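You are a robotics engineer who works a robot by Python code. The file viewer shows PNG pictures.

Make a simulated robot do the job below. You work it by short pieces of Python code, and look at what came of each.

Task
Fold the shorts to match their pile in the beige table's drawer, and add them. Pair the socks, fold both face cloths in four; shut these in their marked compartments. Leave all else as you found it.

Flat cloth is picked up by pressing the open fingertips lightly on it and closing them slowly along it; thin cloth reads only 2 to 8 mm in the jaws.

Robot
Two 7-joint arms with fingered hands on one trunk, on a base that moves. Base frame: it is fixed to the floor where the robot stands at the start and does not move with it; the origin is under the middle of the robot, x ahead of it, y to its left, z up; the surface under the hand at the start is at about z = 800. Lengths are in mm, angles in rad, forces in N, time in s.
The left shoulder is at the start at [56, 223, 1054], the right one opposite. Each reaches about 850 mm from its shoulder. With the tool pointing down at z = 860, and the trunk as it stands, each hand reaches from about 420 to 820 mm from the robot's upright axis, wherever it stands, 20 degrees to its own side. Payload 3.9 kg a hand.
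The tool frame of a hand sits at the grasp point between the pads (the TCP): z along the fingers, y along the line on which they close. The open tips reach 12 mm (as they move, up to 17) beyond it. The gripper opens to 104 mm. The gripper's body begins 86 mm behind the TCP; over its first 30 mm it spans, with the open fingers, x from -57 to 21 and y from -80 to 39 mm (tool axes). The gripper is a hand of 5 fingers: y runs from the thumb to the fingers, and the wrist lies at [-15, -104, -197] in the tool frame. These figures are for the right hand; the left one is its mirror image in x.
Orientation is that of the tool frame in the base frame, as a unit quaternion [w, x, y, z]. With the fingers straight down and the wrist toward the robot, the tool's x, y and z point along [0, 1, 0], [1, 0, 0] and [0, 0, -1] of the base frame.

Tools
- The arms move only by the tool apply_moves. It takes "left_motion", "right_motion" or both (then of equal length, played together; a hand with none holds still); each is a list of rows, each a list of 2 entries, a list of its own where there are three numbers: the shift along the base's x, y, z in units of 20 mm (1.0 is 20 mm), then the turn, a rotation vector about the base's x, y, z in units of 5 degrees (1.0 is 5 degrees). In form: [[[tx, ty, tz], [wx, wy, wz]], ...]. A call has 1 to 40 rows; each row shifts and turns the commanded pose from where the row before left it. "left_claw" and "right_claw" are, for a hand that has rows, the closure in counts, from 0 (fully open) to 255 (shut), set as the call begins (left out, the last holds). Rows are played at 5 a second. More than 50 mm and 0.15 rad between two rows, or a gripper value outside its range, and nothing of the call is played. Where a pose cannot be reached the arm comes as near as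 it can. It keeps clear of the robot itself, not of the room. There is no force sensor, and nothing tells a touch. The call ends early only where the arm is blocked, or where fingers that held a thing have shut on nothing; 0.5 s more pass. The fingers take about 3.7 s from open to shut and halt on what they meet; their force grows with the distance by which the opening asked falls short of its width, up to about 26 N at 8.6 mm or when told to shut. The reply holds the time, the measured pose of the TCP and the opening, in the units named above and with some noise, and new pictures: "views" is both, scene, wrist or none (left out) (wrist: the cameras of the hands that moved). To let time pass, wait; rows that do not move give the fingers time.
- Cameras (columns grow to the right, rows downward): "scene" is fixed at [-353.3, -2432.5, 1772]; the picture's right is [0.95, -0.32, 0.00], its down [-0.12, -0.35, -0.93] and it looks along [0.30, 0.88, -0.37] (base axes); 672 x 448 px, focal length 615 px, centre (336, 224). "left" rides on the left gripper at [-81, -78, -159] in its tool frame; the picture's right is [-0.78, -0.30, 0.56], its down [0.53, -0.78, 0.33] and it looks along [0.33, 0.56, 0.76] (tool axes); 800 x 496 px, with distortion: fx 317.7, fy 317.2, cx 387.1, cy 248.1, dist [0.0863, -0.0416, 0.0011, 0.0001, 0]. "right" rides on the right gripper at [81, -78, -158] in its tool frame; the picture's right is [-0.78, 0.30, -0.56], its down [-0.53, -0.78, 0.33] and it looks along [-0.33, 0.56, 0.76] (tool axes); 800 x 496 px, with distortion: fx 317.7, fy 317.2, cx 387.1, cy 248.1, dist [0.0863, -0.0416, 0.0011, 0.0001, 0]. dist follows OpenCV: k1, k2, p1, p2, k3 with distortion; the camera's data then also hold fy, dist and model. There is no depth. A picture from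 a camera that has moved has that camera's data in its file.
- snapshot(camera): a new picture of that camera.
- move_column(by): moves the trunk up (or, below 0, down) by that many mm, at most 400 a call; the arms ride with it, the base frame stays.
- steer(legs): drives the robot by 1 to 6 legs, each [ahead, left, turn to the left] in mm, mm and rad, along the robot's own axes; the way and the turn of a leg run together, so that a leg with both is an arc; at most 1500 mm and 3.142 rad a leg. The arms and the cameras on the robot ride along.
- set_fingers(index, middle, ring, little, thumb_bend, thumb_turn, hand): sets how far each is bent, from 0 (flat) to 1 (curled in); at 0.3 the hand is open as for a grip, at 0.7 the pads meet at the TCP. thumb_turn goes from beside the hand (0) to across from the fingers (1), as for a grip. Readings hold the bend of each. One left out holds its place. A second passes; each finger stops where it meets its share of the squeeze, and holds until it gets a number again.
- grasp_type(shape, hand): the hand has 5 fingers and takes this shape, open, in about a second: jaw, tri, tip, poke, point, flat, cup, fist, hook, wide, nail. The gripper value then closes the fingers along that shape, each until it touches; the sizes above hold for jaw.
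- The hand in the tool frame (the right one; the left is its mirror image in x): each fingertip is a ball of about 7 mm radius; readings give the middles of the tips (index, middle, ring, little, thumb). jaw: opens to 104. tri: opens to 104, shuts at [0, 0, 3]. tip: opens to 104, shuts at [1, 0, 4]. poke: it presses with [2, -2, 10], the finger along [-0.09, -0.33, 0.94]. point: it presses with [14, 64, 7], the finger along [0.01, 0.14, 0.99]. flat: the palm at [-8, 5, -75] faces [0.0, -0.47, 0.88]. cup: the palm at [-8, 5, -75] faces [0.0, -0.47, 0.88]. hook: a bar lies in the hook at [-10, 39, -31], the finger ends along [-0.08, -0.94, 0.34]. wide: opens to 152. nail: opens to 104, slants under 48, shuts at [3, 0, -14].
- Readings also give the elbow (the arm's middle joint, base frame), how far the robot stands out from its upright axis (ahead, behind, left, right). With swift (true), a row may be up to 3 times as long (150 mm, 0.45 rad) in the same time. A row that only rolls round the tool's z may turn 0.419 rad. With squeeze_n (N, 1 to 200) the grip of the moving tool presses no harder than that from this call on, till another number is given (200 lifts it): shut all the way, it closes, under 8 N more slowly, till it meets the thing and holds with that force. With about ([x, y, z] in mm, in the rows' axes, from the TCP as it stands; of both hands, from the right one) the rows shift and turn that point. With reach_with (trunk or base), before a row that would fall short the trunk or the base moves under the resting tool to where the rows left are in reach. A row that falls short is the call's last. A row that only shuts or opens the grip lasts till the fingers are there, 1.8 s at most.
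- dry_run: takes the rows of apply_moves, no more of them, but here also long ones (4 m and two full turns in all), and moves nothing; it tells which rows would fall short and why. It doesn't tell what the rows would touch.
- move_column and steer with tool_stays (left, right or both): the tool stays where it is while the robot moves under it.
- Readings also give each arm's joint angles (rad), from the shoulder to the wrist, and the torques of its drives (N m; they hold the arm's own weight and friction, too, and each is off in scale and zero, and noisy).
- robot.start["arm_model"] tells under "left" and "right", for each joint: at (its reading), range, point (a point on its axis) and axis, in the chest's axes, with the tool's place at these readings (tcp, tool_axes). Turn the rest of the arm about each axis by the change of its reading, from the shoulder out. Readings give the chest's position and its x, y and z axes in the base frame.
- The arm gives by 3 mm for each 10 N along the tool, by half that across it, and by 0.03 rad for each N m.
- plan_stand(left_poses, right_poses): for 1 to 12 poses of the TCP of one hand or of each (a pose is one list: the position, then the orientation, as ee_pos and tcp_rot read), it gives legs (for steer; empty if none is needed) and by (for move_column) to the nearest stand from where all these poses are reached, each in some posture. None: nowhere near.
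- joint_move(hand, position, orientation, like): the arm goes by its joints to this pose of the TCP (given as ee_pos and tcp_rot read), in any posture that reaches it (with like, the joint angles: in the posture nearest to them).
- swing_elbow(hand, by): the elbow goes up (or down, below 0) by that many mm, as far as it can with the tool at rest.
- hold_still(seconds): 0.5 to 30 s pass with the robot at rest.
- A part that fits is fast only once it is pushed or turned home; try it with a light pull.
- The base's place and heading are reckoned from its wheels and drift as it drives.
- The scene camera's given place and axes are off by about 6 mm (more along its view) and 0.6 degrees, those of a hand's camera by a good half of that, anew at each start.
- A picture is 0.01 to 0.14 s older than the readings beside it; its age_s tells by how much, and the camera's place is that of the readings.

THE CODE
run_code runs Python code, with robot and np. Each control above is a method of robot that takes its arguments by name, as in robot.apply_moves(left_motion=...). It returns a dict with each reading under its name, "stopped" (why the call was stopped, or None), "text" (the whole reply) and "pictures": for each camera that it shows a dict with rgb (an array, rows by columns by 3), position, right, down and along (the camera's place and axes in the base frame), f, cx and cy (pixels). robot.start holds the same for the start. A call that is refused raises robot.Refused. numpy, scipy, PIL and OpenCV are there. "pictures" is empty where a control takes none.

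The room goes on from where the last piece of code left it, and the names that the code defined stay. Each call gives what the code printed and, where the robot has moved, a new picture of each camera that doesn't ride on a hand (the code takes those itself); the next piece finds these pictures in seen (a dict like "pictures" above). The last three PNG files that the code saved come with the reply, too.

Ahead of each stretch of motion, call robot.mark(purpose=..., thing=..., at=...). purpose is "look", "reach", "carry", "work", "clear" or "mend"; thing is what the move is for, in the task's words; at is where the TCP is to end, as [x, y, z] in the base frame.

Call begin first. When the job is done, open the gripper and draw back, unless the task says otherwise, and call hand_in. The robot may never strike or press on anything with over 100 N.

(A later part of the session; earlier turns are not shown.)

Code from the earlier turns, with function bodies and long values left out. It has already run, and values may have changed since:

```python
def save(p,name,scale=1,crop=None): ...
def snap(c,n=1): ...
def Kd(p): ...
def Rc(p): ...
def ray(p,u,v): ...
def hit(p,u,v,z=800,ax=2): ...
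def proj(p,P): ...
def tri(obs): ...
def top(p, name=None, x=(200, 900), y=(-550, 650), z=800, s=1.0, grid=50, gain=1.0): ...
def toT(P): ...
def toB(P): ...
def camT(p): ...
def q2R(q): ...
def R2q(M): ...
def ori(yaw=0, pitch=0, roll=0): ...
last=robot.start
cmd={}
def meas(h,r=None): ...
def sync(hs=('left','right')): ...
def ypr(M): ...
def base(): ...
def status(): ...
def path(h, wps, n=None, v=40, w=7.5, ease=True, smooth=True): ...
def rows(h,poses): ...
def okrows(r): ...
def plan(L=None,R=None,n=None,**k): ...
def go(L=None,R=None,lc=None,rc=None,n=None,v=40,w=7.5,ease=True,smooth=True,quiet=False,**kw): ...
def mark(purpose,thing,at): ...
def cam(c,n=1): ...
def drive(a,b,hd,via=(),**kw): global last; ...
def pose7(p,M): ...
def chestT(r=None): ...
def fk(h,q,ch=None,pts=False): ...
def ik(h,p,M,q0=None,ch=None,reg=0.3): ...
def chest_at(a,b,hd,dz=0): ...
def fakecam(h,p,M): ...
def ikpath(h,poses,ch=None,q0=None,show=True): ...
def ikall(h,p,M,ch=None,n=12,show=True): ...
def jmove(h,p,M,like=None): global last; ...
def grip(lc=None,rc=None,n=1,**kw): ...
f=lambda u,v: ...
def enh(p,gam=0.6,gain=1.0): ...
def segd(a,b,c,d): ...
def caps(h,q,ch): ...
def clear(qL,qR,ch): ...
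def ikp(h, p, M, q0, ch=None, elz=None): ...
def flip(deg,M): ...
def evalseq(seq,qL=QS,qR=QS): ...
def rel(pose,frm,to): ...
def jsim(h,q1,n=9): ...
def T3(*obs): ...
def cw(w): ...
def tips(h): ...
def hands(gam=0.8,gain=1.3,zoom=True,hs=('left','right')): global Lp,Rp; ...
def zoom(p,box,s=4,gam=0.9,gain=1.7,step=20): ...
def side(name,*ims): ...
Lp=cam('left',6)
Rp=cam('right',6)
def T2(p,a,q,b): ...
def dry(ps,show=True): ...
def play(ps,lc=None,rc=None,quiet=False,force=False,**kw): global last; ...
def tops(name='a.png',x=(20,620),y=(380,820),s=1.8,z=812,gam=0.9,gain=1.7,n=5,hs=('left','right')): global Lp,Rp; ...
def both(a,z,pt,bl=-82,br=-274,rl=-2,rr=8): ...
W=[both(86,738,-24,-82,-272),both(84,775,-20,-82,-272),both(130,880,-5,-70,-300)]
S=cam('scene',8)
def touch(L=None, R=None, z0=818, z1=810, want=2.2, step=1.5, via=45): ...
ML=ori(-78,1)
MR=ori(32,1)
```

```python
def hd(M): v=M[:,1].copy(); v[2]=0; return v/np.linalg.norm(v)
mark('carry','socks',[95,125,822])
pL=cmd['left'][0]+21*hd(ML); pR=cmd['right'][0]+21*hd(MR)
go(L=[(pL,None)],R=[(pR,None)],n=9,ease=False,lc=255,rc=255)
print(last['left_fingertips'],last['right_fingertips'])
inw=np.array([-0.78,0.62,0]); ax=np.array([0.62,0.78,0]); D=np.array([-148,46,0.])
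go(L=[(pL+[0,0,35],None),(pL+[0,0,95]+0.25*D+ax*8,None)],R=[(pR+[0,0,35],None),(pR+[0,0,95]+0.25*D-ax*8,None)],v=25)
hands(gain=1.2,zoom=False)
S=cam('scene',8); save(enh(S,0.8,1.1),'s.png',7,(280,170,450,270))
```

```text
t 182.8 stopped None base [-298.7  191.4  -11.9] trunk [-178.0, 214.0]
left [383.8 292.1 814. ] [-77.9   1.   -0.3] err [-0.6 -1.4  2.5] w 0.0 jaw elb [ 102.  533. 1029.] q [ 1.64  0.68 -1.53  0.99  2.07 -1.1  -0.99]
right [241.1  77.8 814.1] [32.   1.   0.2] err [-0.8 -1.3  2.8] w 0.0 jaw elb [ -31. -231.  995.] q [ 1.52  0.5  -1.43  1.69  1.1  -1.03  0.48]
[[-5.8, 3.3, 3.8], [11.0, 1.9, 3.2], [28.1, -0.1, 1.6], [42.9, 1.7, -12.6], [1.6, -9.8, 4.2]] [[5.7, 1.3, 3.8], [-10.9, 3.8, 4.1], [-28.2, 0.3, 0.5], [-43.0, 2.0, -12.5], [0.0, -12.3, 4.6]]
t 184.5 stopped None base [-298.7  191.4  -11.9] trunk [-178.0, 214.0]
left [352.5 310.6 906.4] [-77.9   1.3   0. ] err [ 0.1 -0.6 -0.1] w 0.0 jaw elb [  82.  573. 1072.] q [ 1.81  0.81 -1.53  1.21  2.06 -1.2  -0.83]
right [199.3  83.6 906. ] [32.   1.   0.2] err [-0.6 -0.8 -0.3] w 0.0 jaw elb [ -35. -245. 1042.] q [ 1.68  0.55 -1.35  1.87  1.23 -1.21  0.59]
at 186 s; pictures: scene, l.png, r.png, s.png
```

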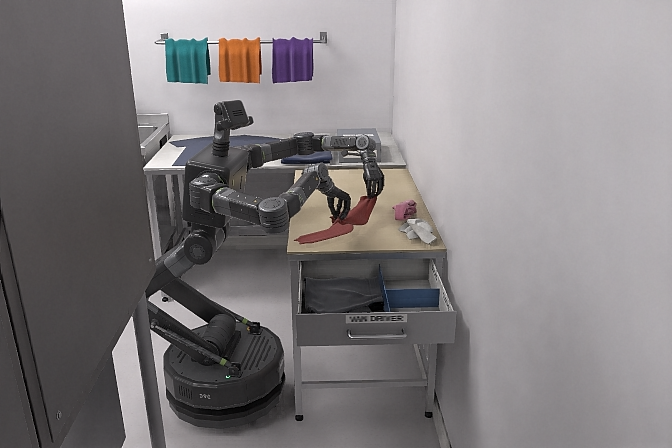

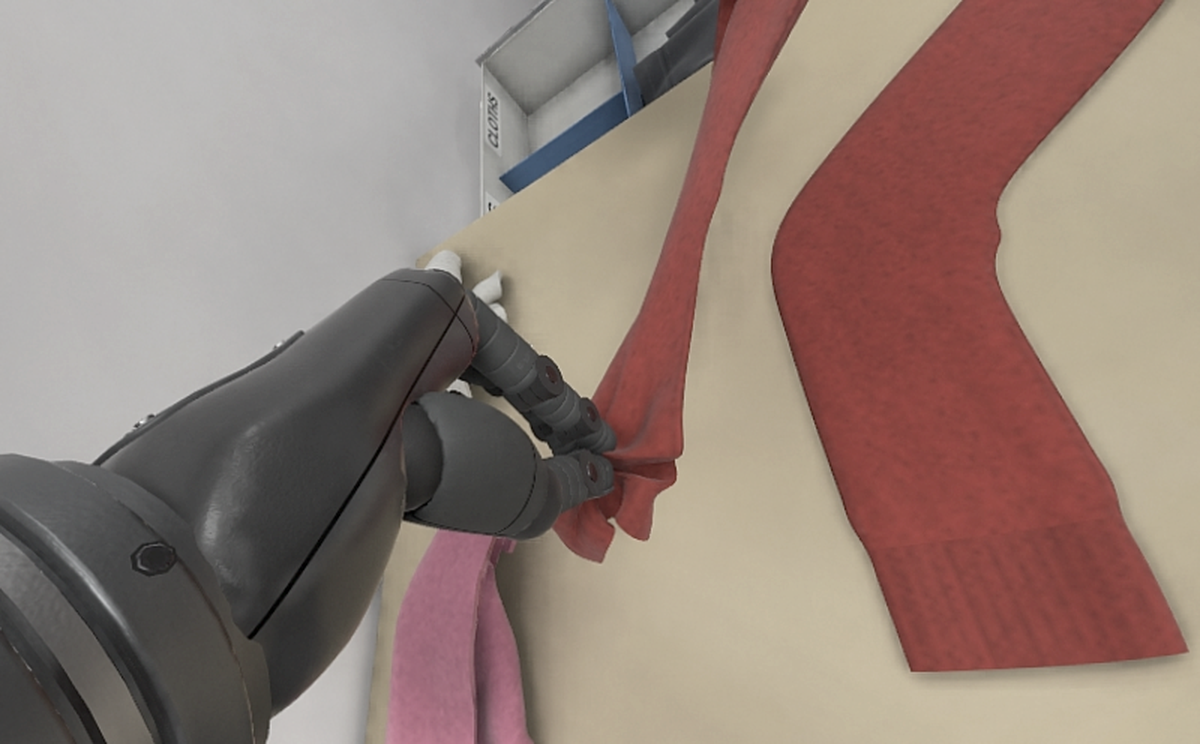

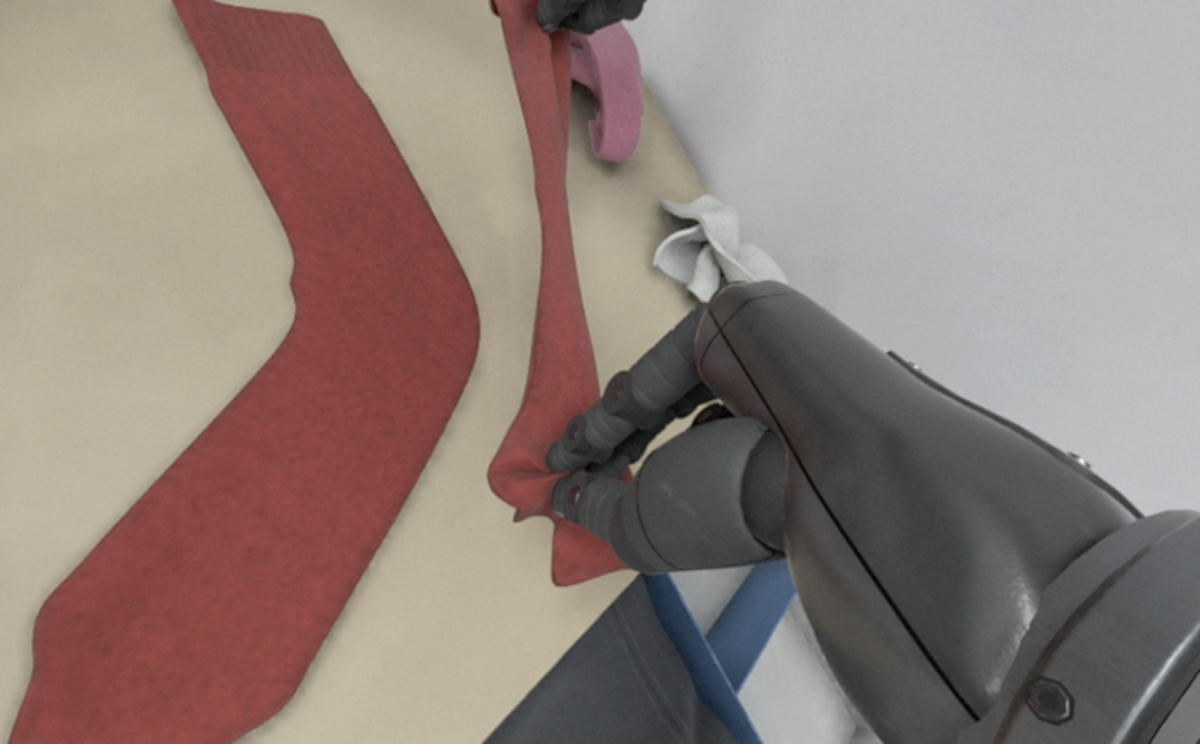

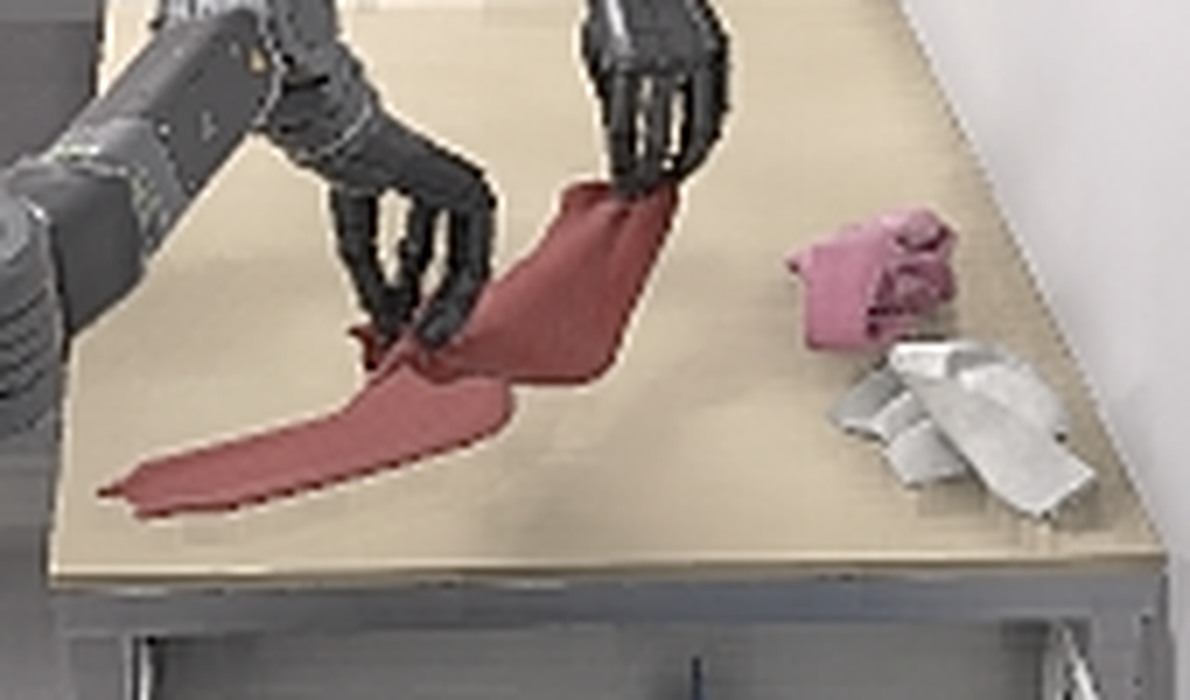

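```python
nout=np.array([0.833,-0.554,0]); ax=np.array([0.554,0.833,0])
fL=pL+D; fR=pR+D; fL[2]=fR[2]=0
def wp(f,o,z,s): return (f+nout*o+[0,0,z]+ax*s,None)
go(L=[wp(fL,92,900,5),wp(fL,60,868,1),wp(fL,25,842,0),wp(fL,0,822,0)],R=[wp(fR,92,900,-5),wp(fR,60,868,-1),wp(fR,25,842,0),wp(fR,0,822,0)],v=20)
tops(x=(0,400),y=(-20,480),s=1.6,z=808,gain=1.2)
S=cam('scene',8); save(enh(S,0.8,1.1),'s.png',7,(280,170,450,270))
```

```text
t 188.1 stopped None base [-298.7  191.4  -11.9] trunk [-178.0, 214.0]
left [236.5 338.3 822.7] [-77.9   1.3   0. ] err [ 0.1 -1.1  0.7] w 0.0 jaw elb [   9.  657. 1044.] q [ 1.67  1.16 -1.6   1.78  1.92 -0.93 -0.67]
right [ 92.6 123.9 821.6] [32.1  0.8  0.2] err [-1.2 -1.3 -0.4] w 0.0 jaw elb [ -43. -245.  990.] q [ 1.51  0.55 -1.47  2.24  0.87 -1.27  0.96]
at 188 s; pictures: scene, a.png, s.png
```

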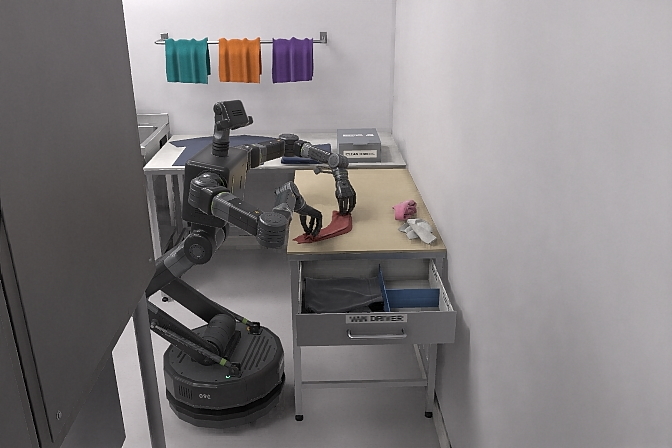

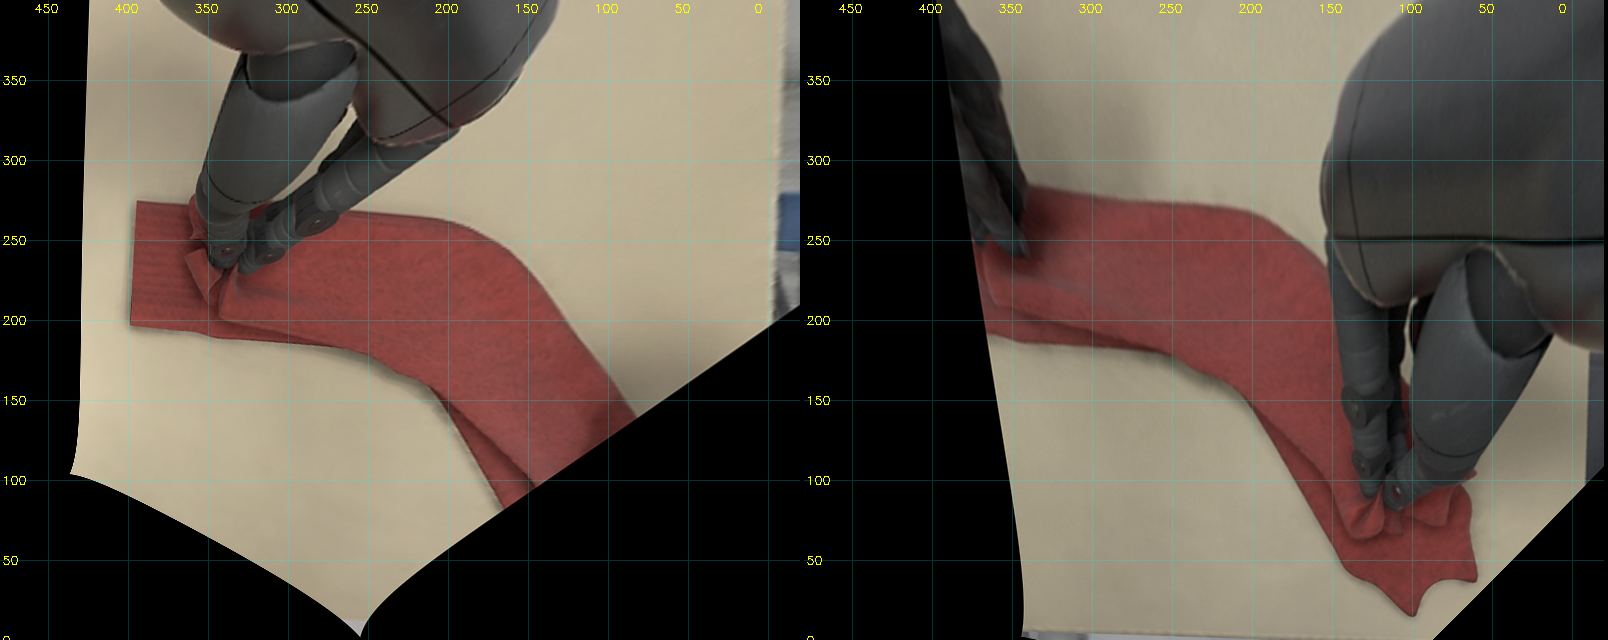

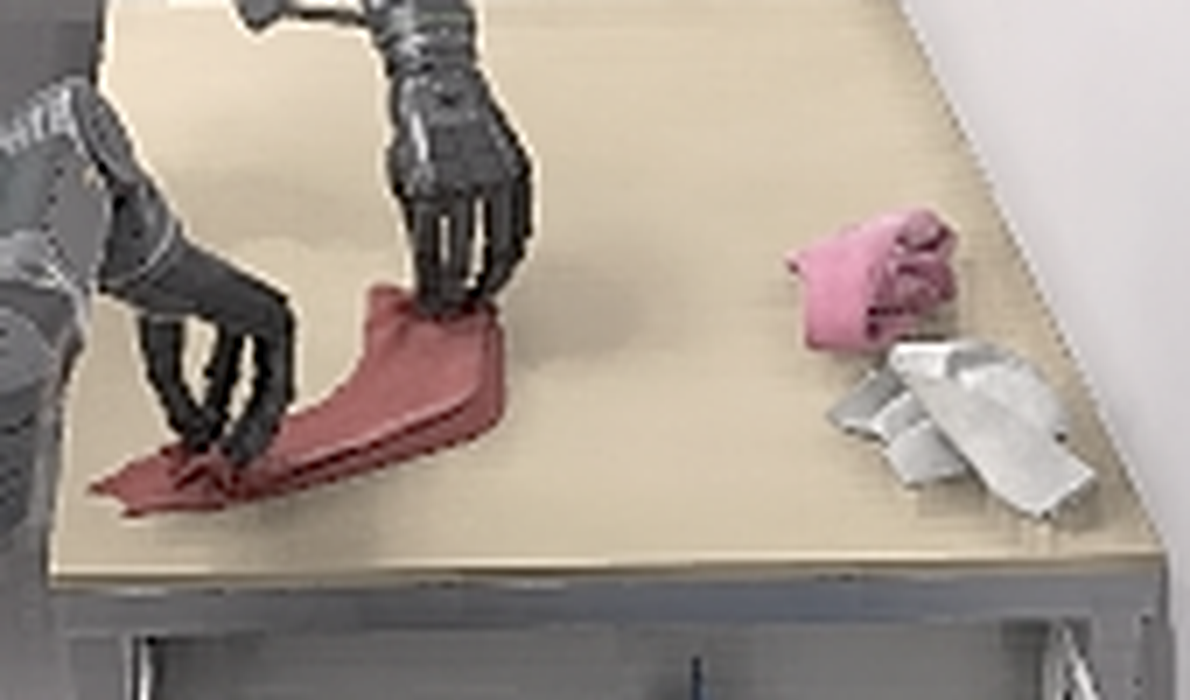

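```python
mark('work','socks',[74,112,818])
pL=cmd['left'][0].copy(); pR=cmd['right'][0].copy(); pL[2]=pR[2]=818.5
go(L=[(pL,None)],R=[(pR,None)],n=1,quiet=True)
go(L=[(pL-22*hd(ML),None)],R=[(pR-22*hd(MR),None)],n=9,ease=False,lc=cw(52),rc=cw(52))
hands(gain=1.2)
S=cam('scene',8); save(enh(S,0.8,1.1),'s.png',7,(280,170,450,270))
```

```text
t 191.0 stopped None base [-298.7  191.4  -11.9] trunk [-178.0, 214.0]
left [231.7 359.7 818.8] [-78.    1.3   0. ] err [-0.1 -1.2  0.3] w 52.0 jaw elb [  -4.  667. 1046.] q [ 1.7   1.21 -1.64  1.79  1.96 -0.93 -0.74]
right [ 73.9 112.1 818.8] [32.   0.8  0.2] err [-1.3 -1.4  0.3] w 52.3 jaw elb [ -55. -258.  987.] q [ 1.49  0.61 -1.47  2.32  0.86 -1.28  0.98]
at 191 s; pictures: scene, l.png, r.png, s.png
```

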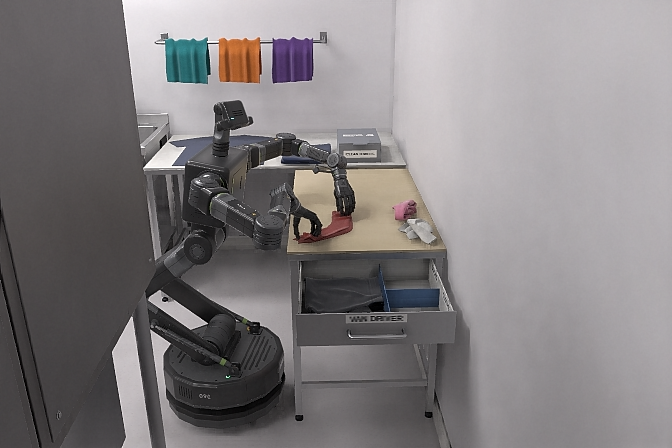

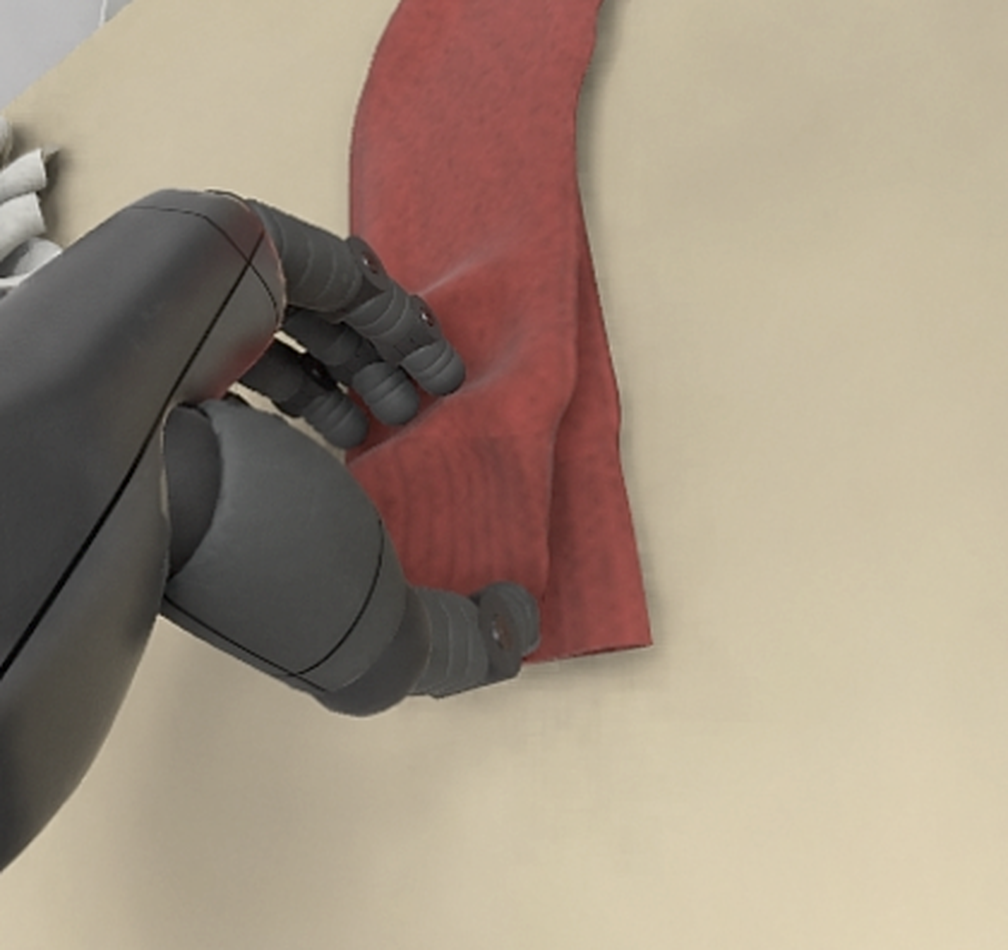

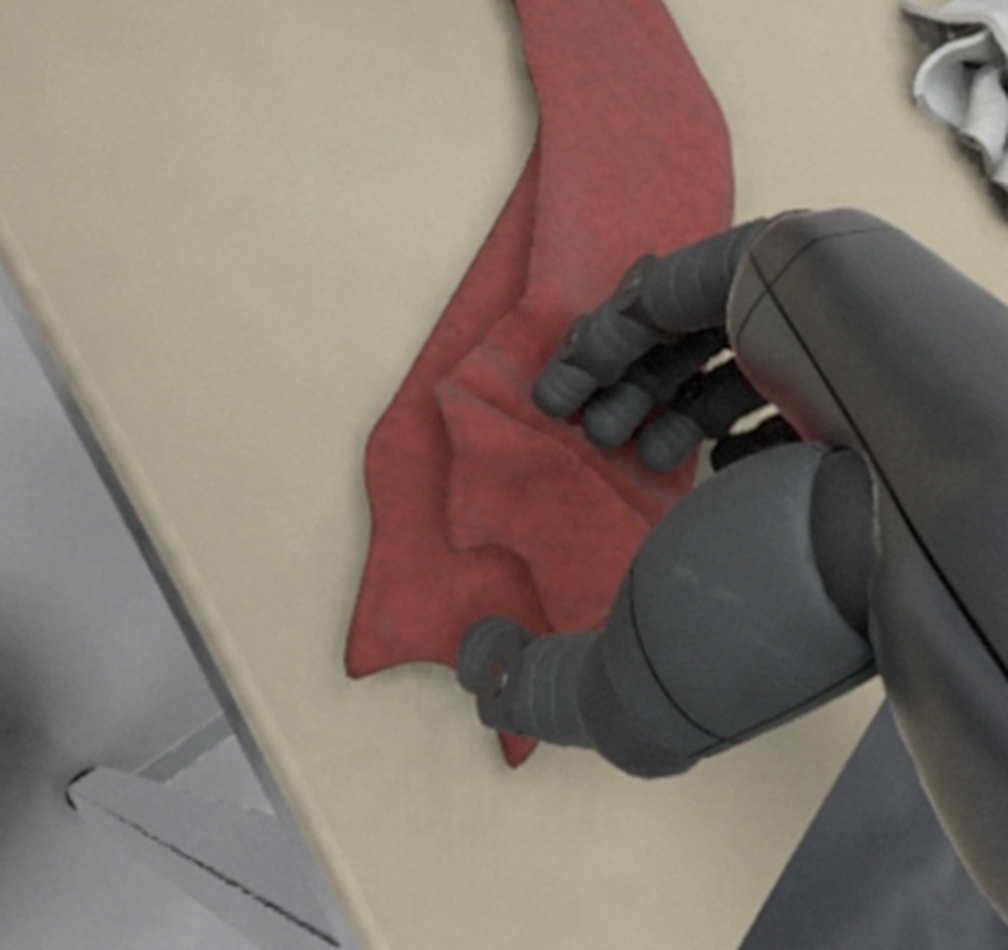

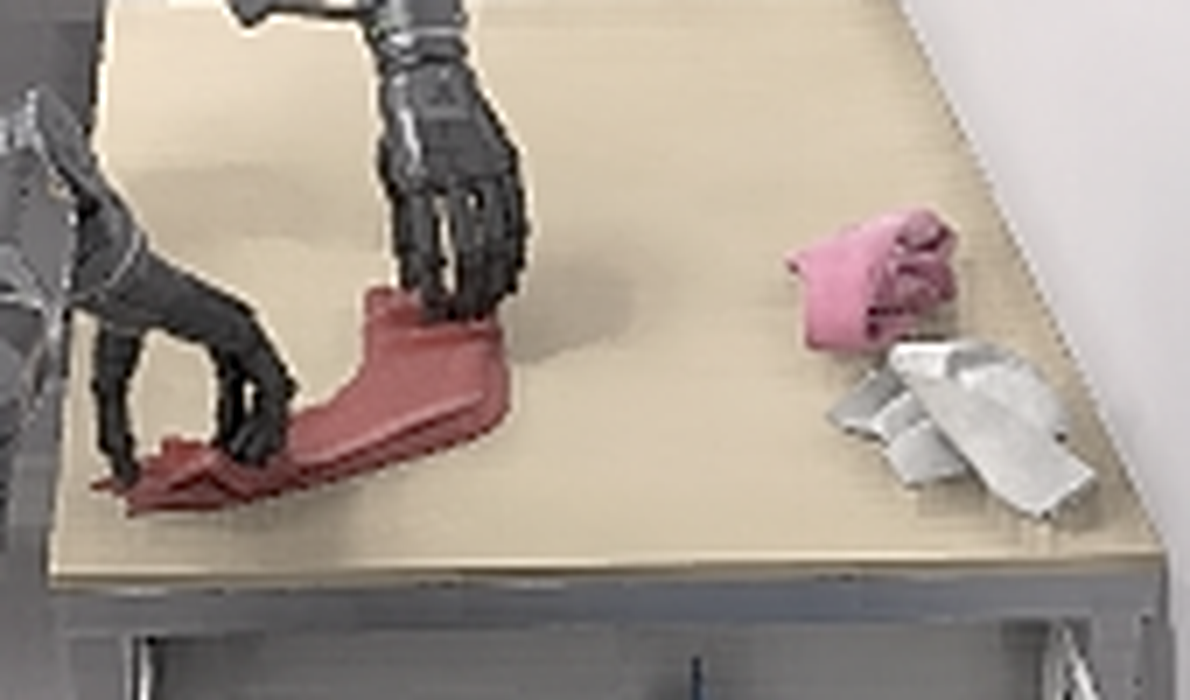

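```python
pR=cmd['right'][0]+np.array([6,-4,0]); pR[2]=812.5
go(L=[([232,375,870],None)],R=[(pR,None)],n=3,quiet=True)
print(meas('right')[0]-cmd['right'][0])
go(L=[([225,450,900],ori(-78))],R=[(pR+22*hd(MR),None)],n=10,ease=False,rc=255)
print(last['right_fingertips'])
go(R=[([118,134,858],ori(38,-12))],v=20)
hands(gain=1.2,zoom=False)
```

```text
[-1.56588634 -0.9576475   1.9       ]
t 194.5 stopped None base [-298.7  191.4  -11.9] trunk [-178.0, 214.0]
left [225.1 449.3 900.1] [-78.    0.4   0.2] err [ 0.1 -0.7  0.1] w 52.0 jaw elb [ -50.  695. 1059.] q [ 1.79  1.37 -1.5   1.72  2.08 -1.25 -0.86]
right [ 99.2 119.9 815.2] [32.1  1.2  0.2] err [-0.6 -1.2  2.7] w 0.0 jaw elb [ -47. -248.  984.] q [ 1.49  0.57 -1.47  2.22  0.86 -1.25  0.94]
[[7.0, 2.9, 3.6], [-10.6, 4.5, 3.2], [-28.3, 0.3, -0.2], [-43.0, 1.6, -12.0], [-0.1, -13.6, 4.6]]
t 196.2 stopped None base [-298.7  191.4  -11.9] trunk [-178.0, 214.0]
left [225.  449.4 900.2] [-78.    0.4   0.2] err [-0.  -0.6  0.2] w 52.0 jaw elb [ -51.  695. 1061.] q [ 1.79  1.37 -1.5   1.72  2.08 -1.24 -0.86]
right [116.5 132.9 858.2] [ 38.2 -12.    0.2] err [-1.5 -1.1  0.2] w 0.0 jaw elb [  -9. -207. 1033.] q [ 1.66  0.41 -1.42  1.97  1.28 -1.37  0.7 ]
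at 196 s; pictures: scene, l.png, r.png
```

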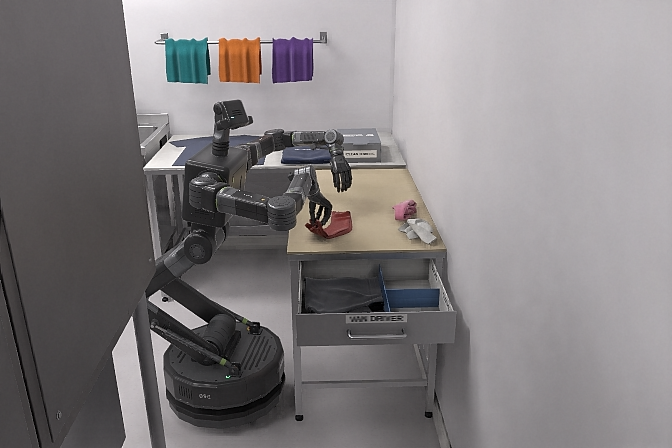

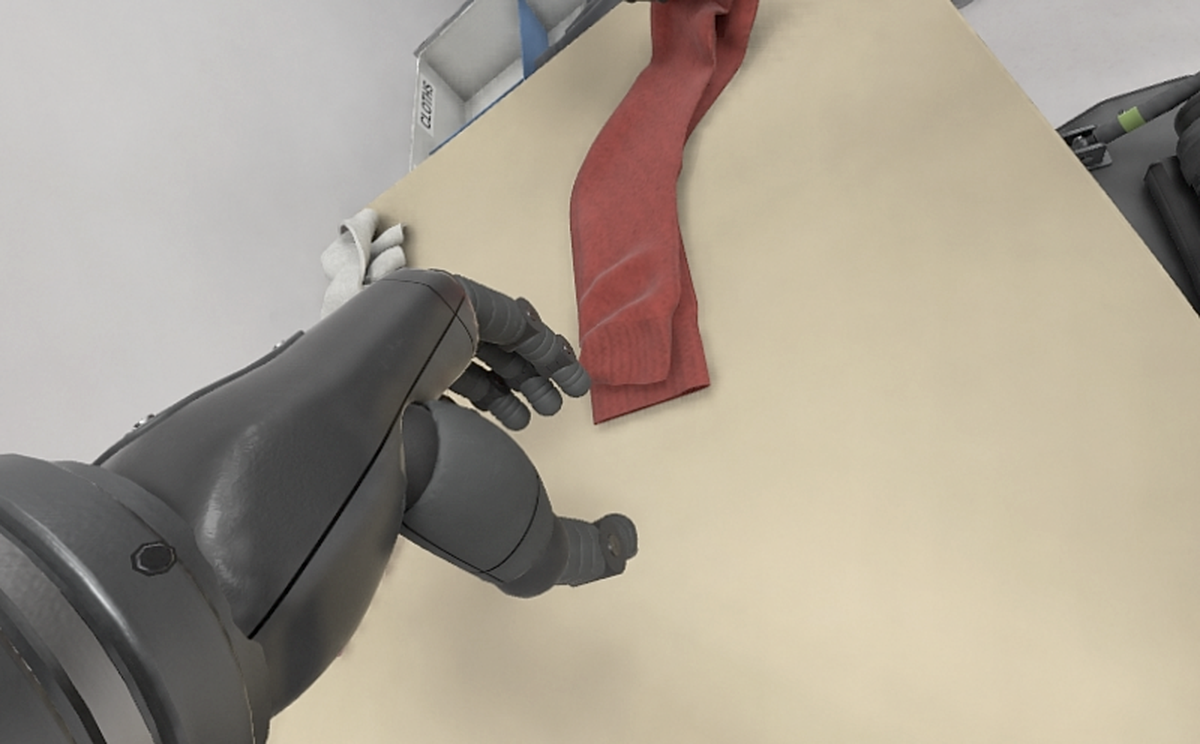

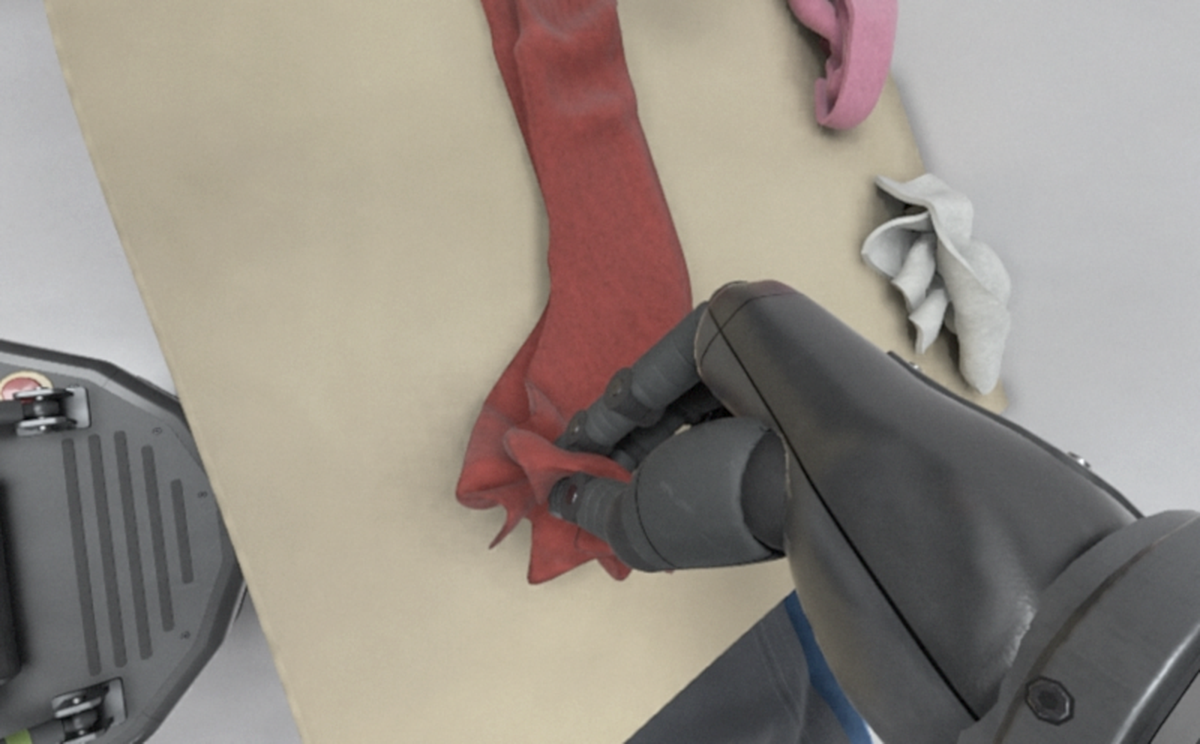

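```python
go(R=[([160,160,885],ori(48,-26)),([195,198,868],ori(56,-38)),([206,215,840],ori(60,-45))],v=22,quiet=True)
go(R=[([208,219,843],ori(60,-40))],n=4,rc=cw(30),quiet=True)
go(R=[([218,238,848],ori(60,-15)),([228,262,850],ori(60,5)),([215,240,900],ori(50,0)),([170,100,920],ori(40,0))],rc=cw(60),v=28)
tops(x=(0,400),y=(-20,480),s=1.6,z=815,gain=1.2)
S=cam('scene',8); save(enh(S,0.8,1.1),'s.png',7,(280,170,450,270))
```

```text
t 203.5 stopped None base [-298.7  191.4  -11.9] trunk [-178.0, 214.0]
left [224.9 449.5 900.1] [-77.9   0.4   0.2] err [-0.1 -0.5  0.1] w 52.0 jaw elb [ -51.  695. 1059.] q [ 1.79  1.37 -1.5   1.72  2.08 -1.25 -0.86]
right [168.7  98.5 919.9] [39.9  0.2  0.1] err [-1.3 -1.5 -0.1] w 58.0 jaw elb [ -37. -247. 1052.] q [ 1.72  0.56 -1.34  1.93  1.33 -1.21  0.5 ]
at 204 s; pictures: scene, a.png, s.png
```

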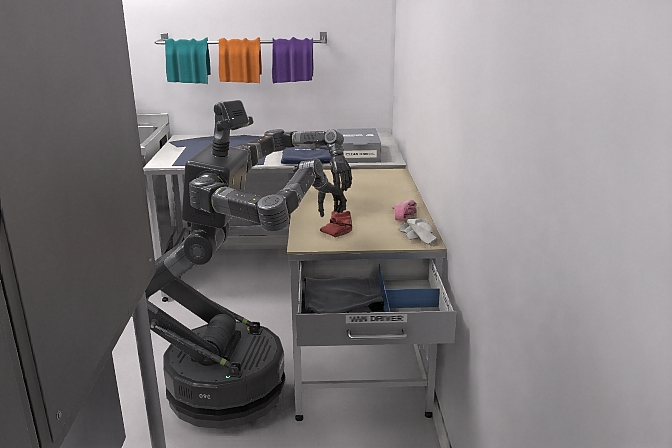

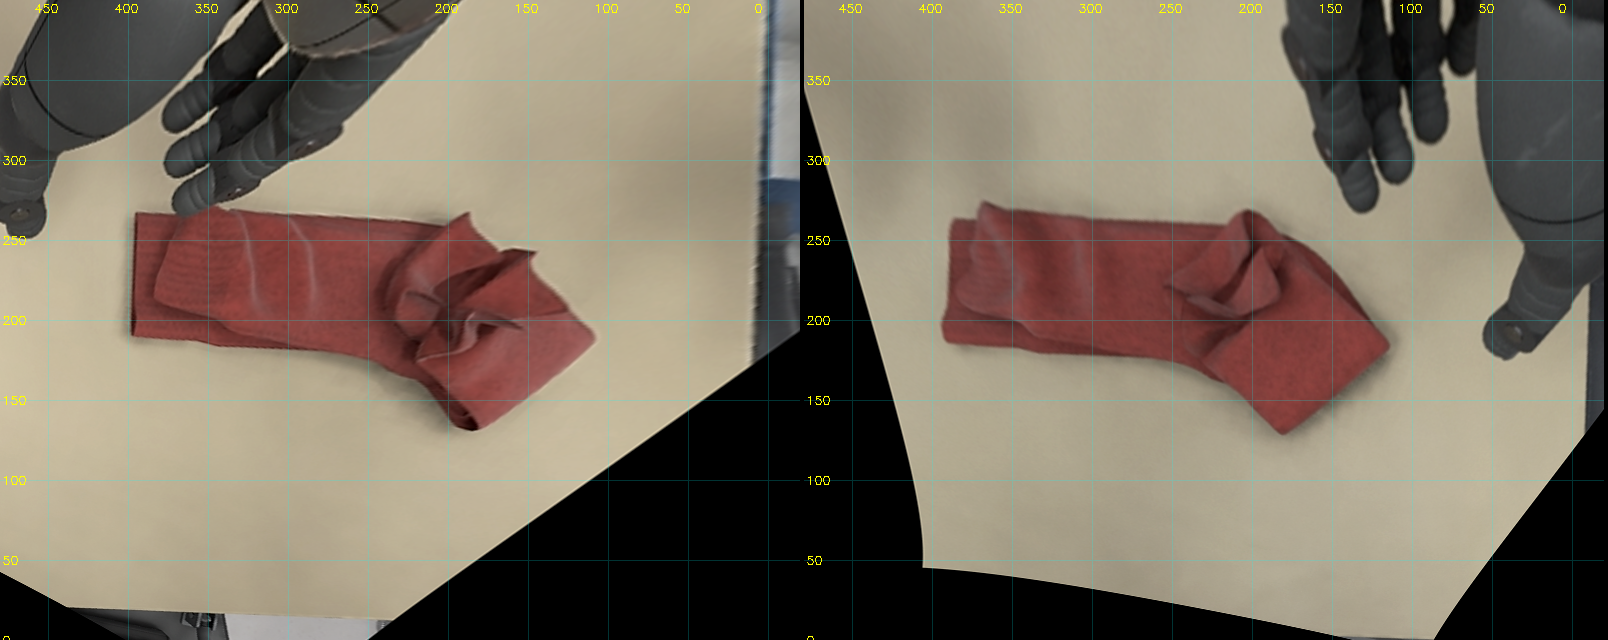

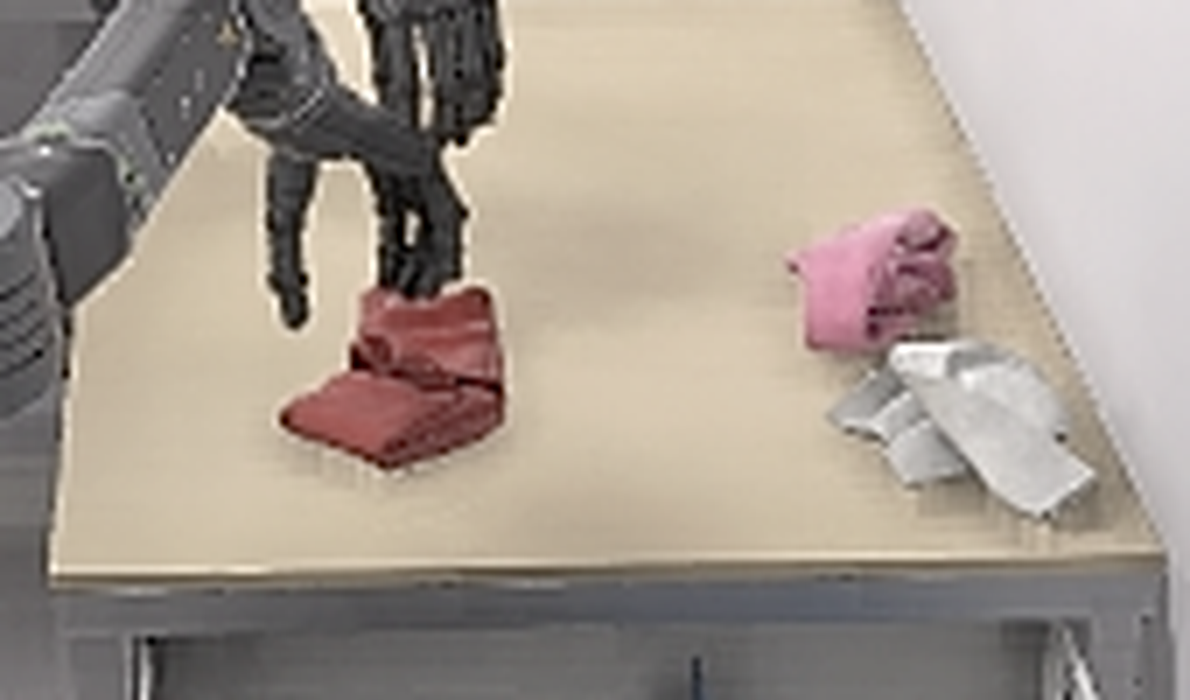

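```python
ML=ori(-88,2)
go(L=[([228,385,860],ML),([228,365,820],ML),([228,365,812.5],ML)],R=[([230,-40,930],ori(35))],lc=cw(42),v=30)
go(L=[(cmd['left'][0]+18*hd(ML),None)],n=8,ease=False,lc=255,quiet=True)
print(last['left_fingertips'])
go(L=[([228,325,862],ori(-90,-12))],v=20)
hands(gain=1.2,zoom=False)
```

```text
t 205.5 stopped None base [-298.7  191.4  -11.9] trunk [-178.0, 214.0]
left [227.7 363.6 814.7] [-87.6   2.4   0.2] err [-0.3 -1.4  2.2] w 42.6 jaw elb [  -0.  663. 1043.] q [ 1.66  1.19 -1.61  1.72  2.08 -1.01 -0.98]
right [228.  -42.2 930.3] [35.3  0.   0.2] err [-2.  -2.2  0.3] w 58.0 jaw elb [ -82. -291. 1046.] q [ 1.68  0.75 -1.26  1.68  1.5  -1.21  0.1 ]
[[-5.5, 6.3, 5.5], [10.6, 5.0, 5.2], [27.0, -0.1, 0.7], [41.6, 2.2, -12.1], [0.0, -13.3, 4.1]]
t 209.6 stopped None base [-298.7  191.4  -11.9] trunk [-178.0, 214.0]
left [227.8 323.4 863.4] [-89.9 -11.7   0.2] err [-0.2 -1.6  1.4] w 0.0 jaw elb [  47.  620. 1076.] q [ 1.86  0.99 -1.66  1.74  1.9  -1.22 -0.67]
right [228.2 -42.3 930.1] [35.3 -0.1  0.2] err [-1.8 -2.3  0.1] w 58.0 jaw elb [ -83. -292. 1049.] q [ 1.7   0.75 -1.28  1.68  1.51 -1.19  0.11]
at 210 s; pictures: scene, l.png, r.png
```

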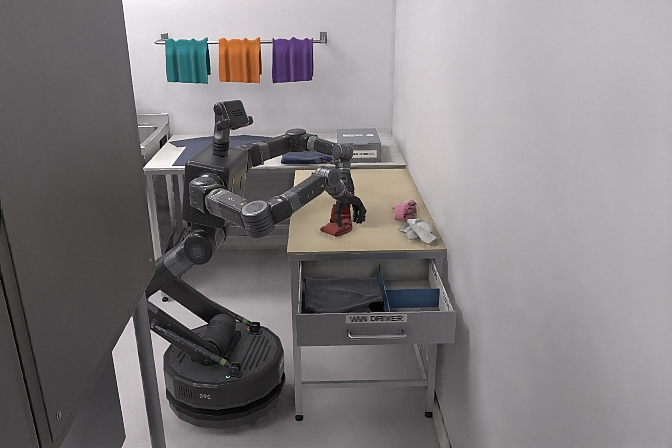

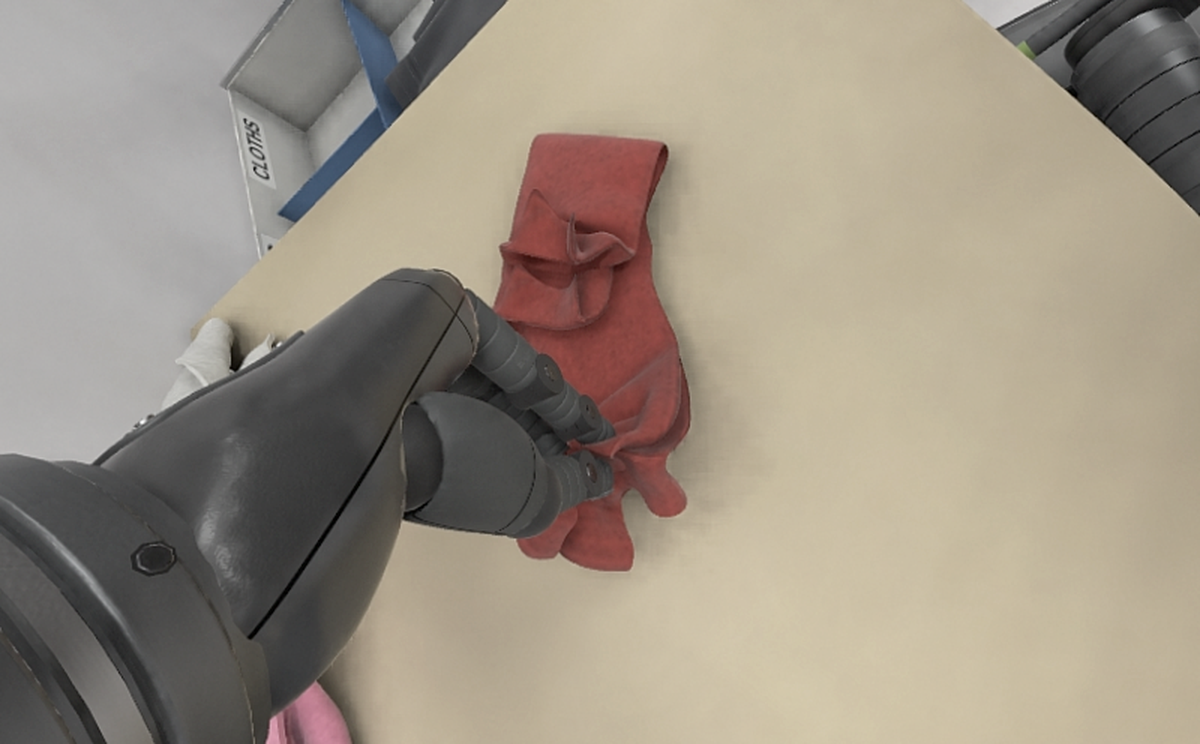

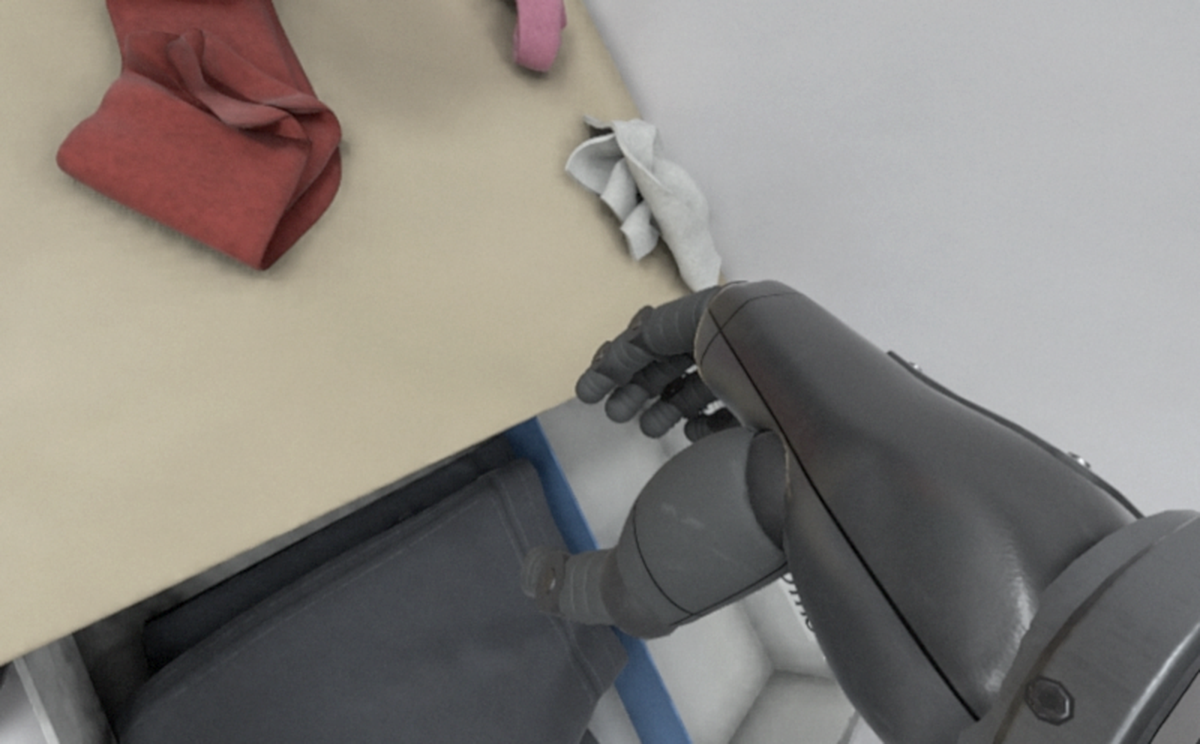

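```python
go(L=[([224,265,895],ori(-95,-25)),([214,212,880],ori(-102,-38)),([208,192,850],ori(-105,-45))],v=22,quiet=True)
go(L=[([207,190,848],ori(-105,-30))],n=4,lc=cw(30),quiet=True)
go(L=[([201,168,843],ori(-105,0)),([192,135,842],ori(-105,15)),([186,112,850],ori(-102,18)),([200,200,920],ori(-85,5)),([220,370,930],ori(-60,0))],R=[([225,-40,930],ori(35)),([220,-40,930],ori(35))],lc=cw(40),v=26)
tops(x=(0,400),y=(-20,480),s=1.6,z=820,gain=1.2)
S=cam('scene',8); save(enh(S,0.8,1.1),'s.png',7,(280,170,450,270))
```

```text
t 218.9 stopped None base [-298.7  191.4  -11.9] trunk [-178.0, 214.0]
left [219.6 368.7 931. ] [-60.1   0.2  -0.1] err [-0.4 -1.3  1. ] w 39.8 jaw elb [ -28.  682. 1075.] q [ 1.93  1.29 -1.55  1.94  1.82 -1.1  -0.2 ]
right [219.  -42.9 929.7] [35.3 -0.1  0.2] err [-1.  -2.9 -0.3] w 58.0 jaw elb [ -89. -297. 1048.] q [ 1.69  0.78 -1.27  1.72  1.5  -1.2   0.12]
at 219 s; pictures: scene, a.png, s.png
```

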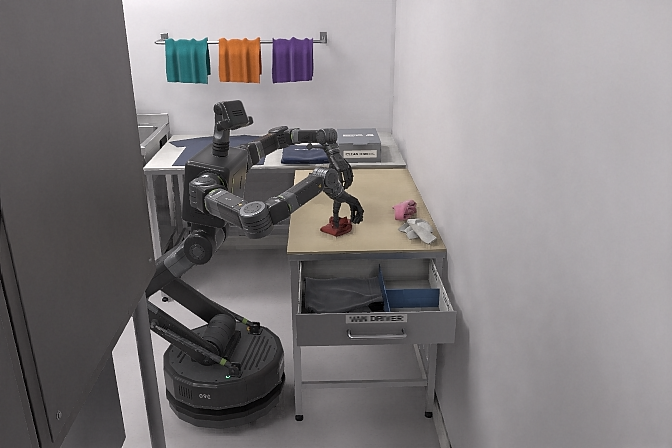

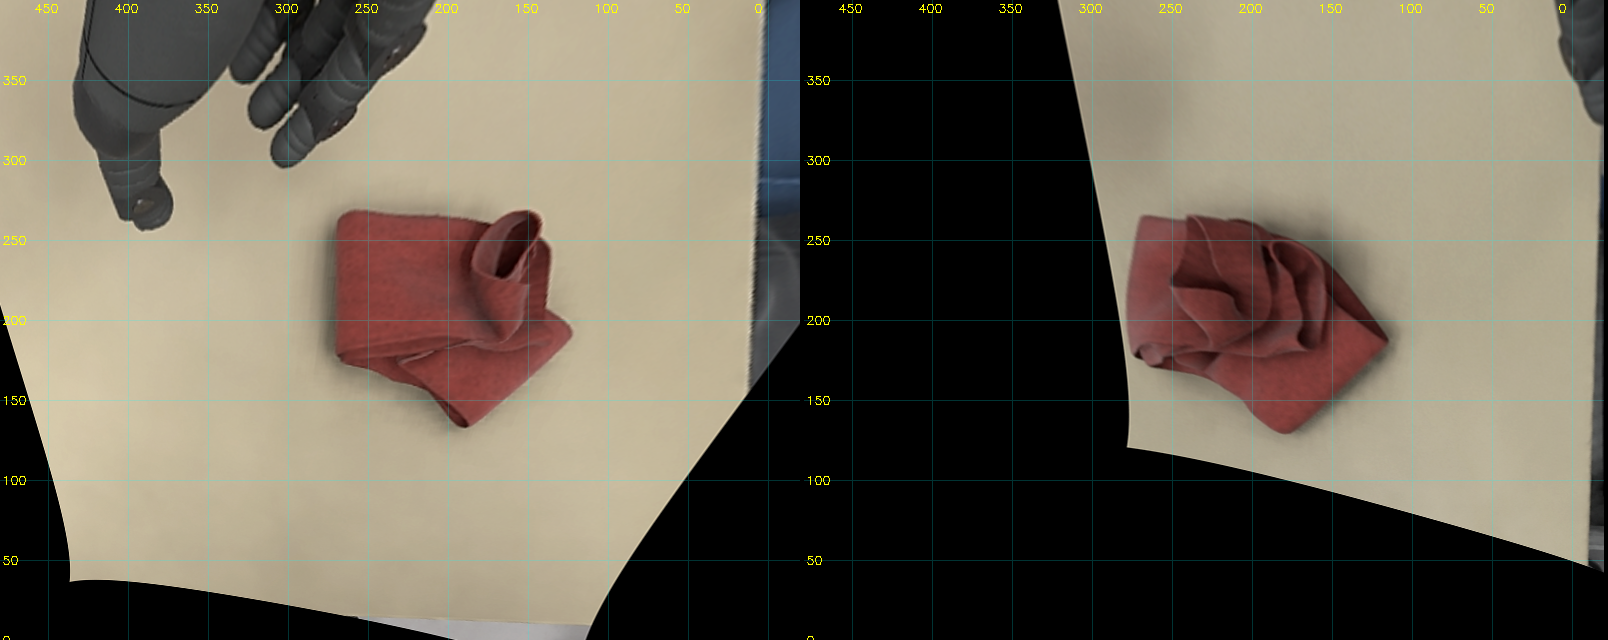

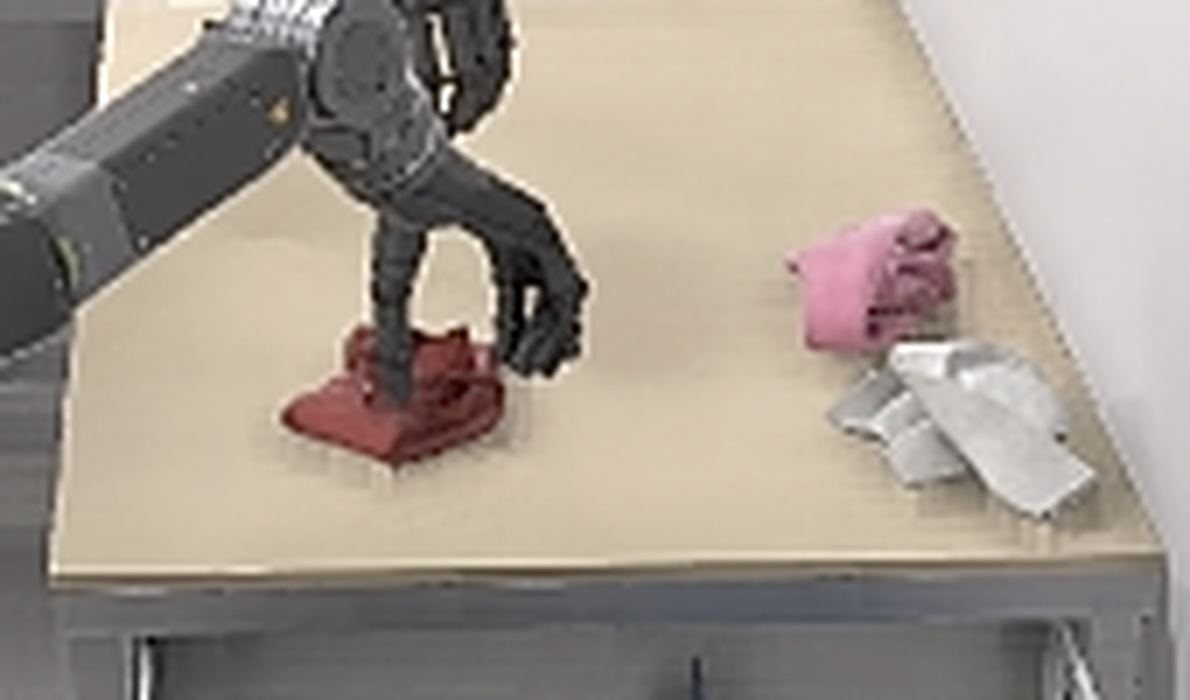

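```python
mark('reach','socks',[210,207,815])
drive(-255,205,3)
go(R=[([200,195,900],ori(-10))],rc=0,v=30,quiet=True)
grip(rc=0,quiet=True)
tops(x=(50,400),y=(50,400),s=2,z=820,gain=1.2)
save(Rp,'r.png',1.5)
```

```text
t 220.8 stopped None base [-256.3  204.1    3.6] trunk [-177.0, 214.0]
left [197.6 512.1 930.7] [-44.8   0.2  -0.1] err [0. 0. 0.] w 39.8 jaw elb [-124.  749. 1075.] q [ 1.93  1.29 -1.55  1.94  1.82 -1.1  -0.2 ]
right [304.5 115.3 930. ] [50.5 -0.1  0.2] err [0. 0. 0.] w 58.0 jaw elb [  75. -211. 1048.] q [ 1.69  0.78 -1.27  1.72  1.5  -1.2   0.13]
at 225 s; pictures: scene, a.png, r.png
```

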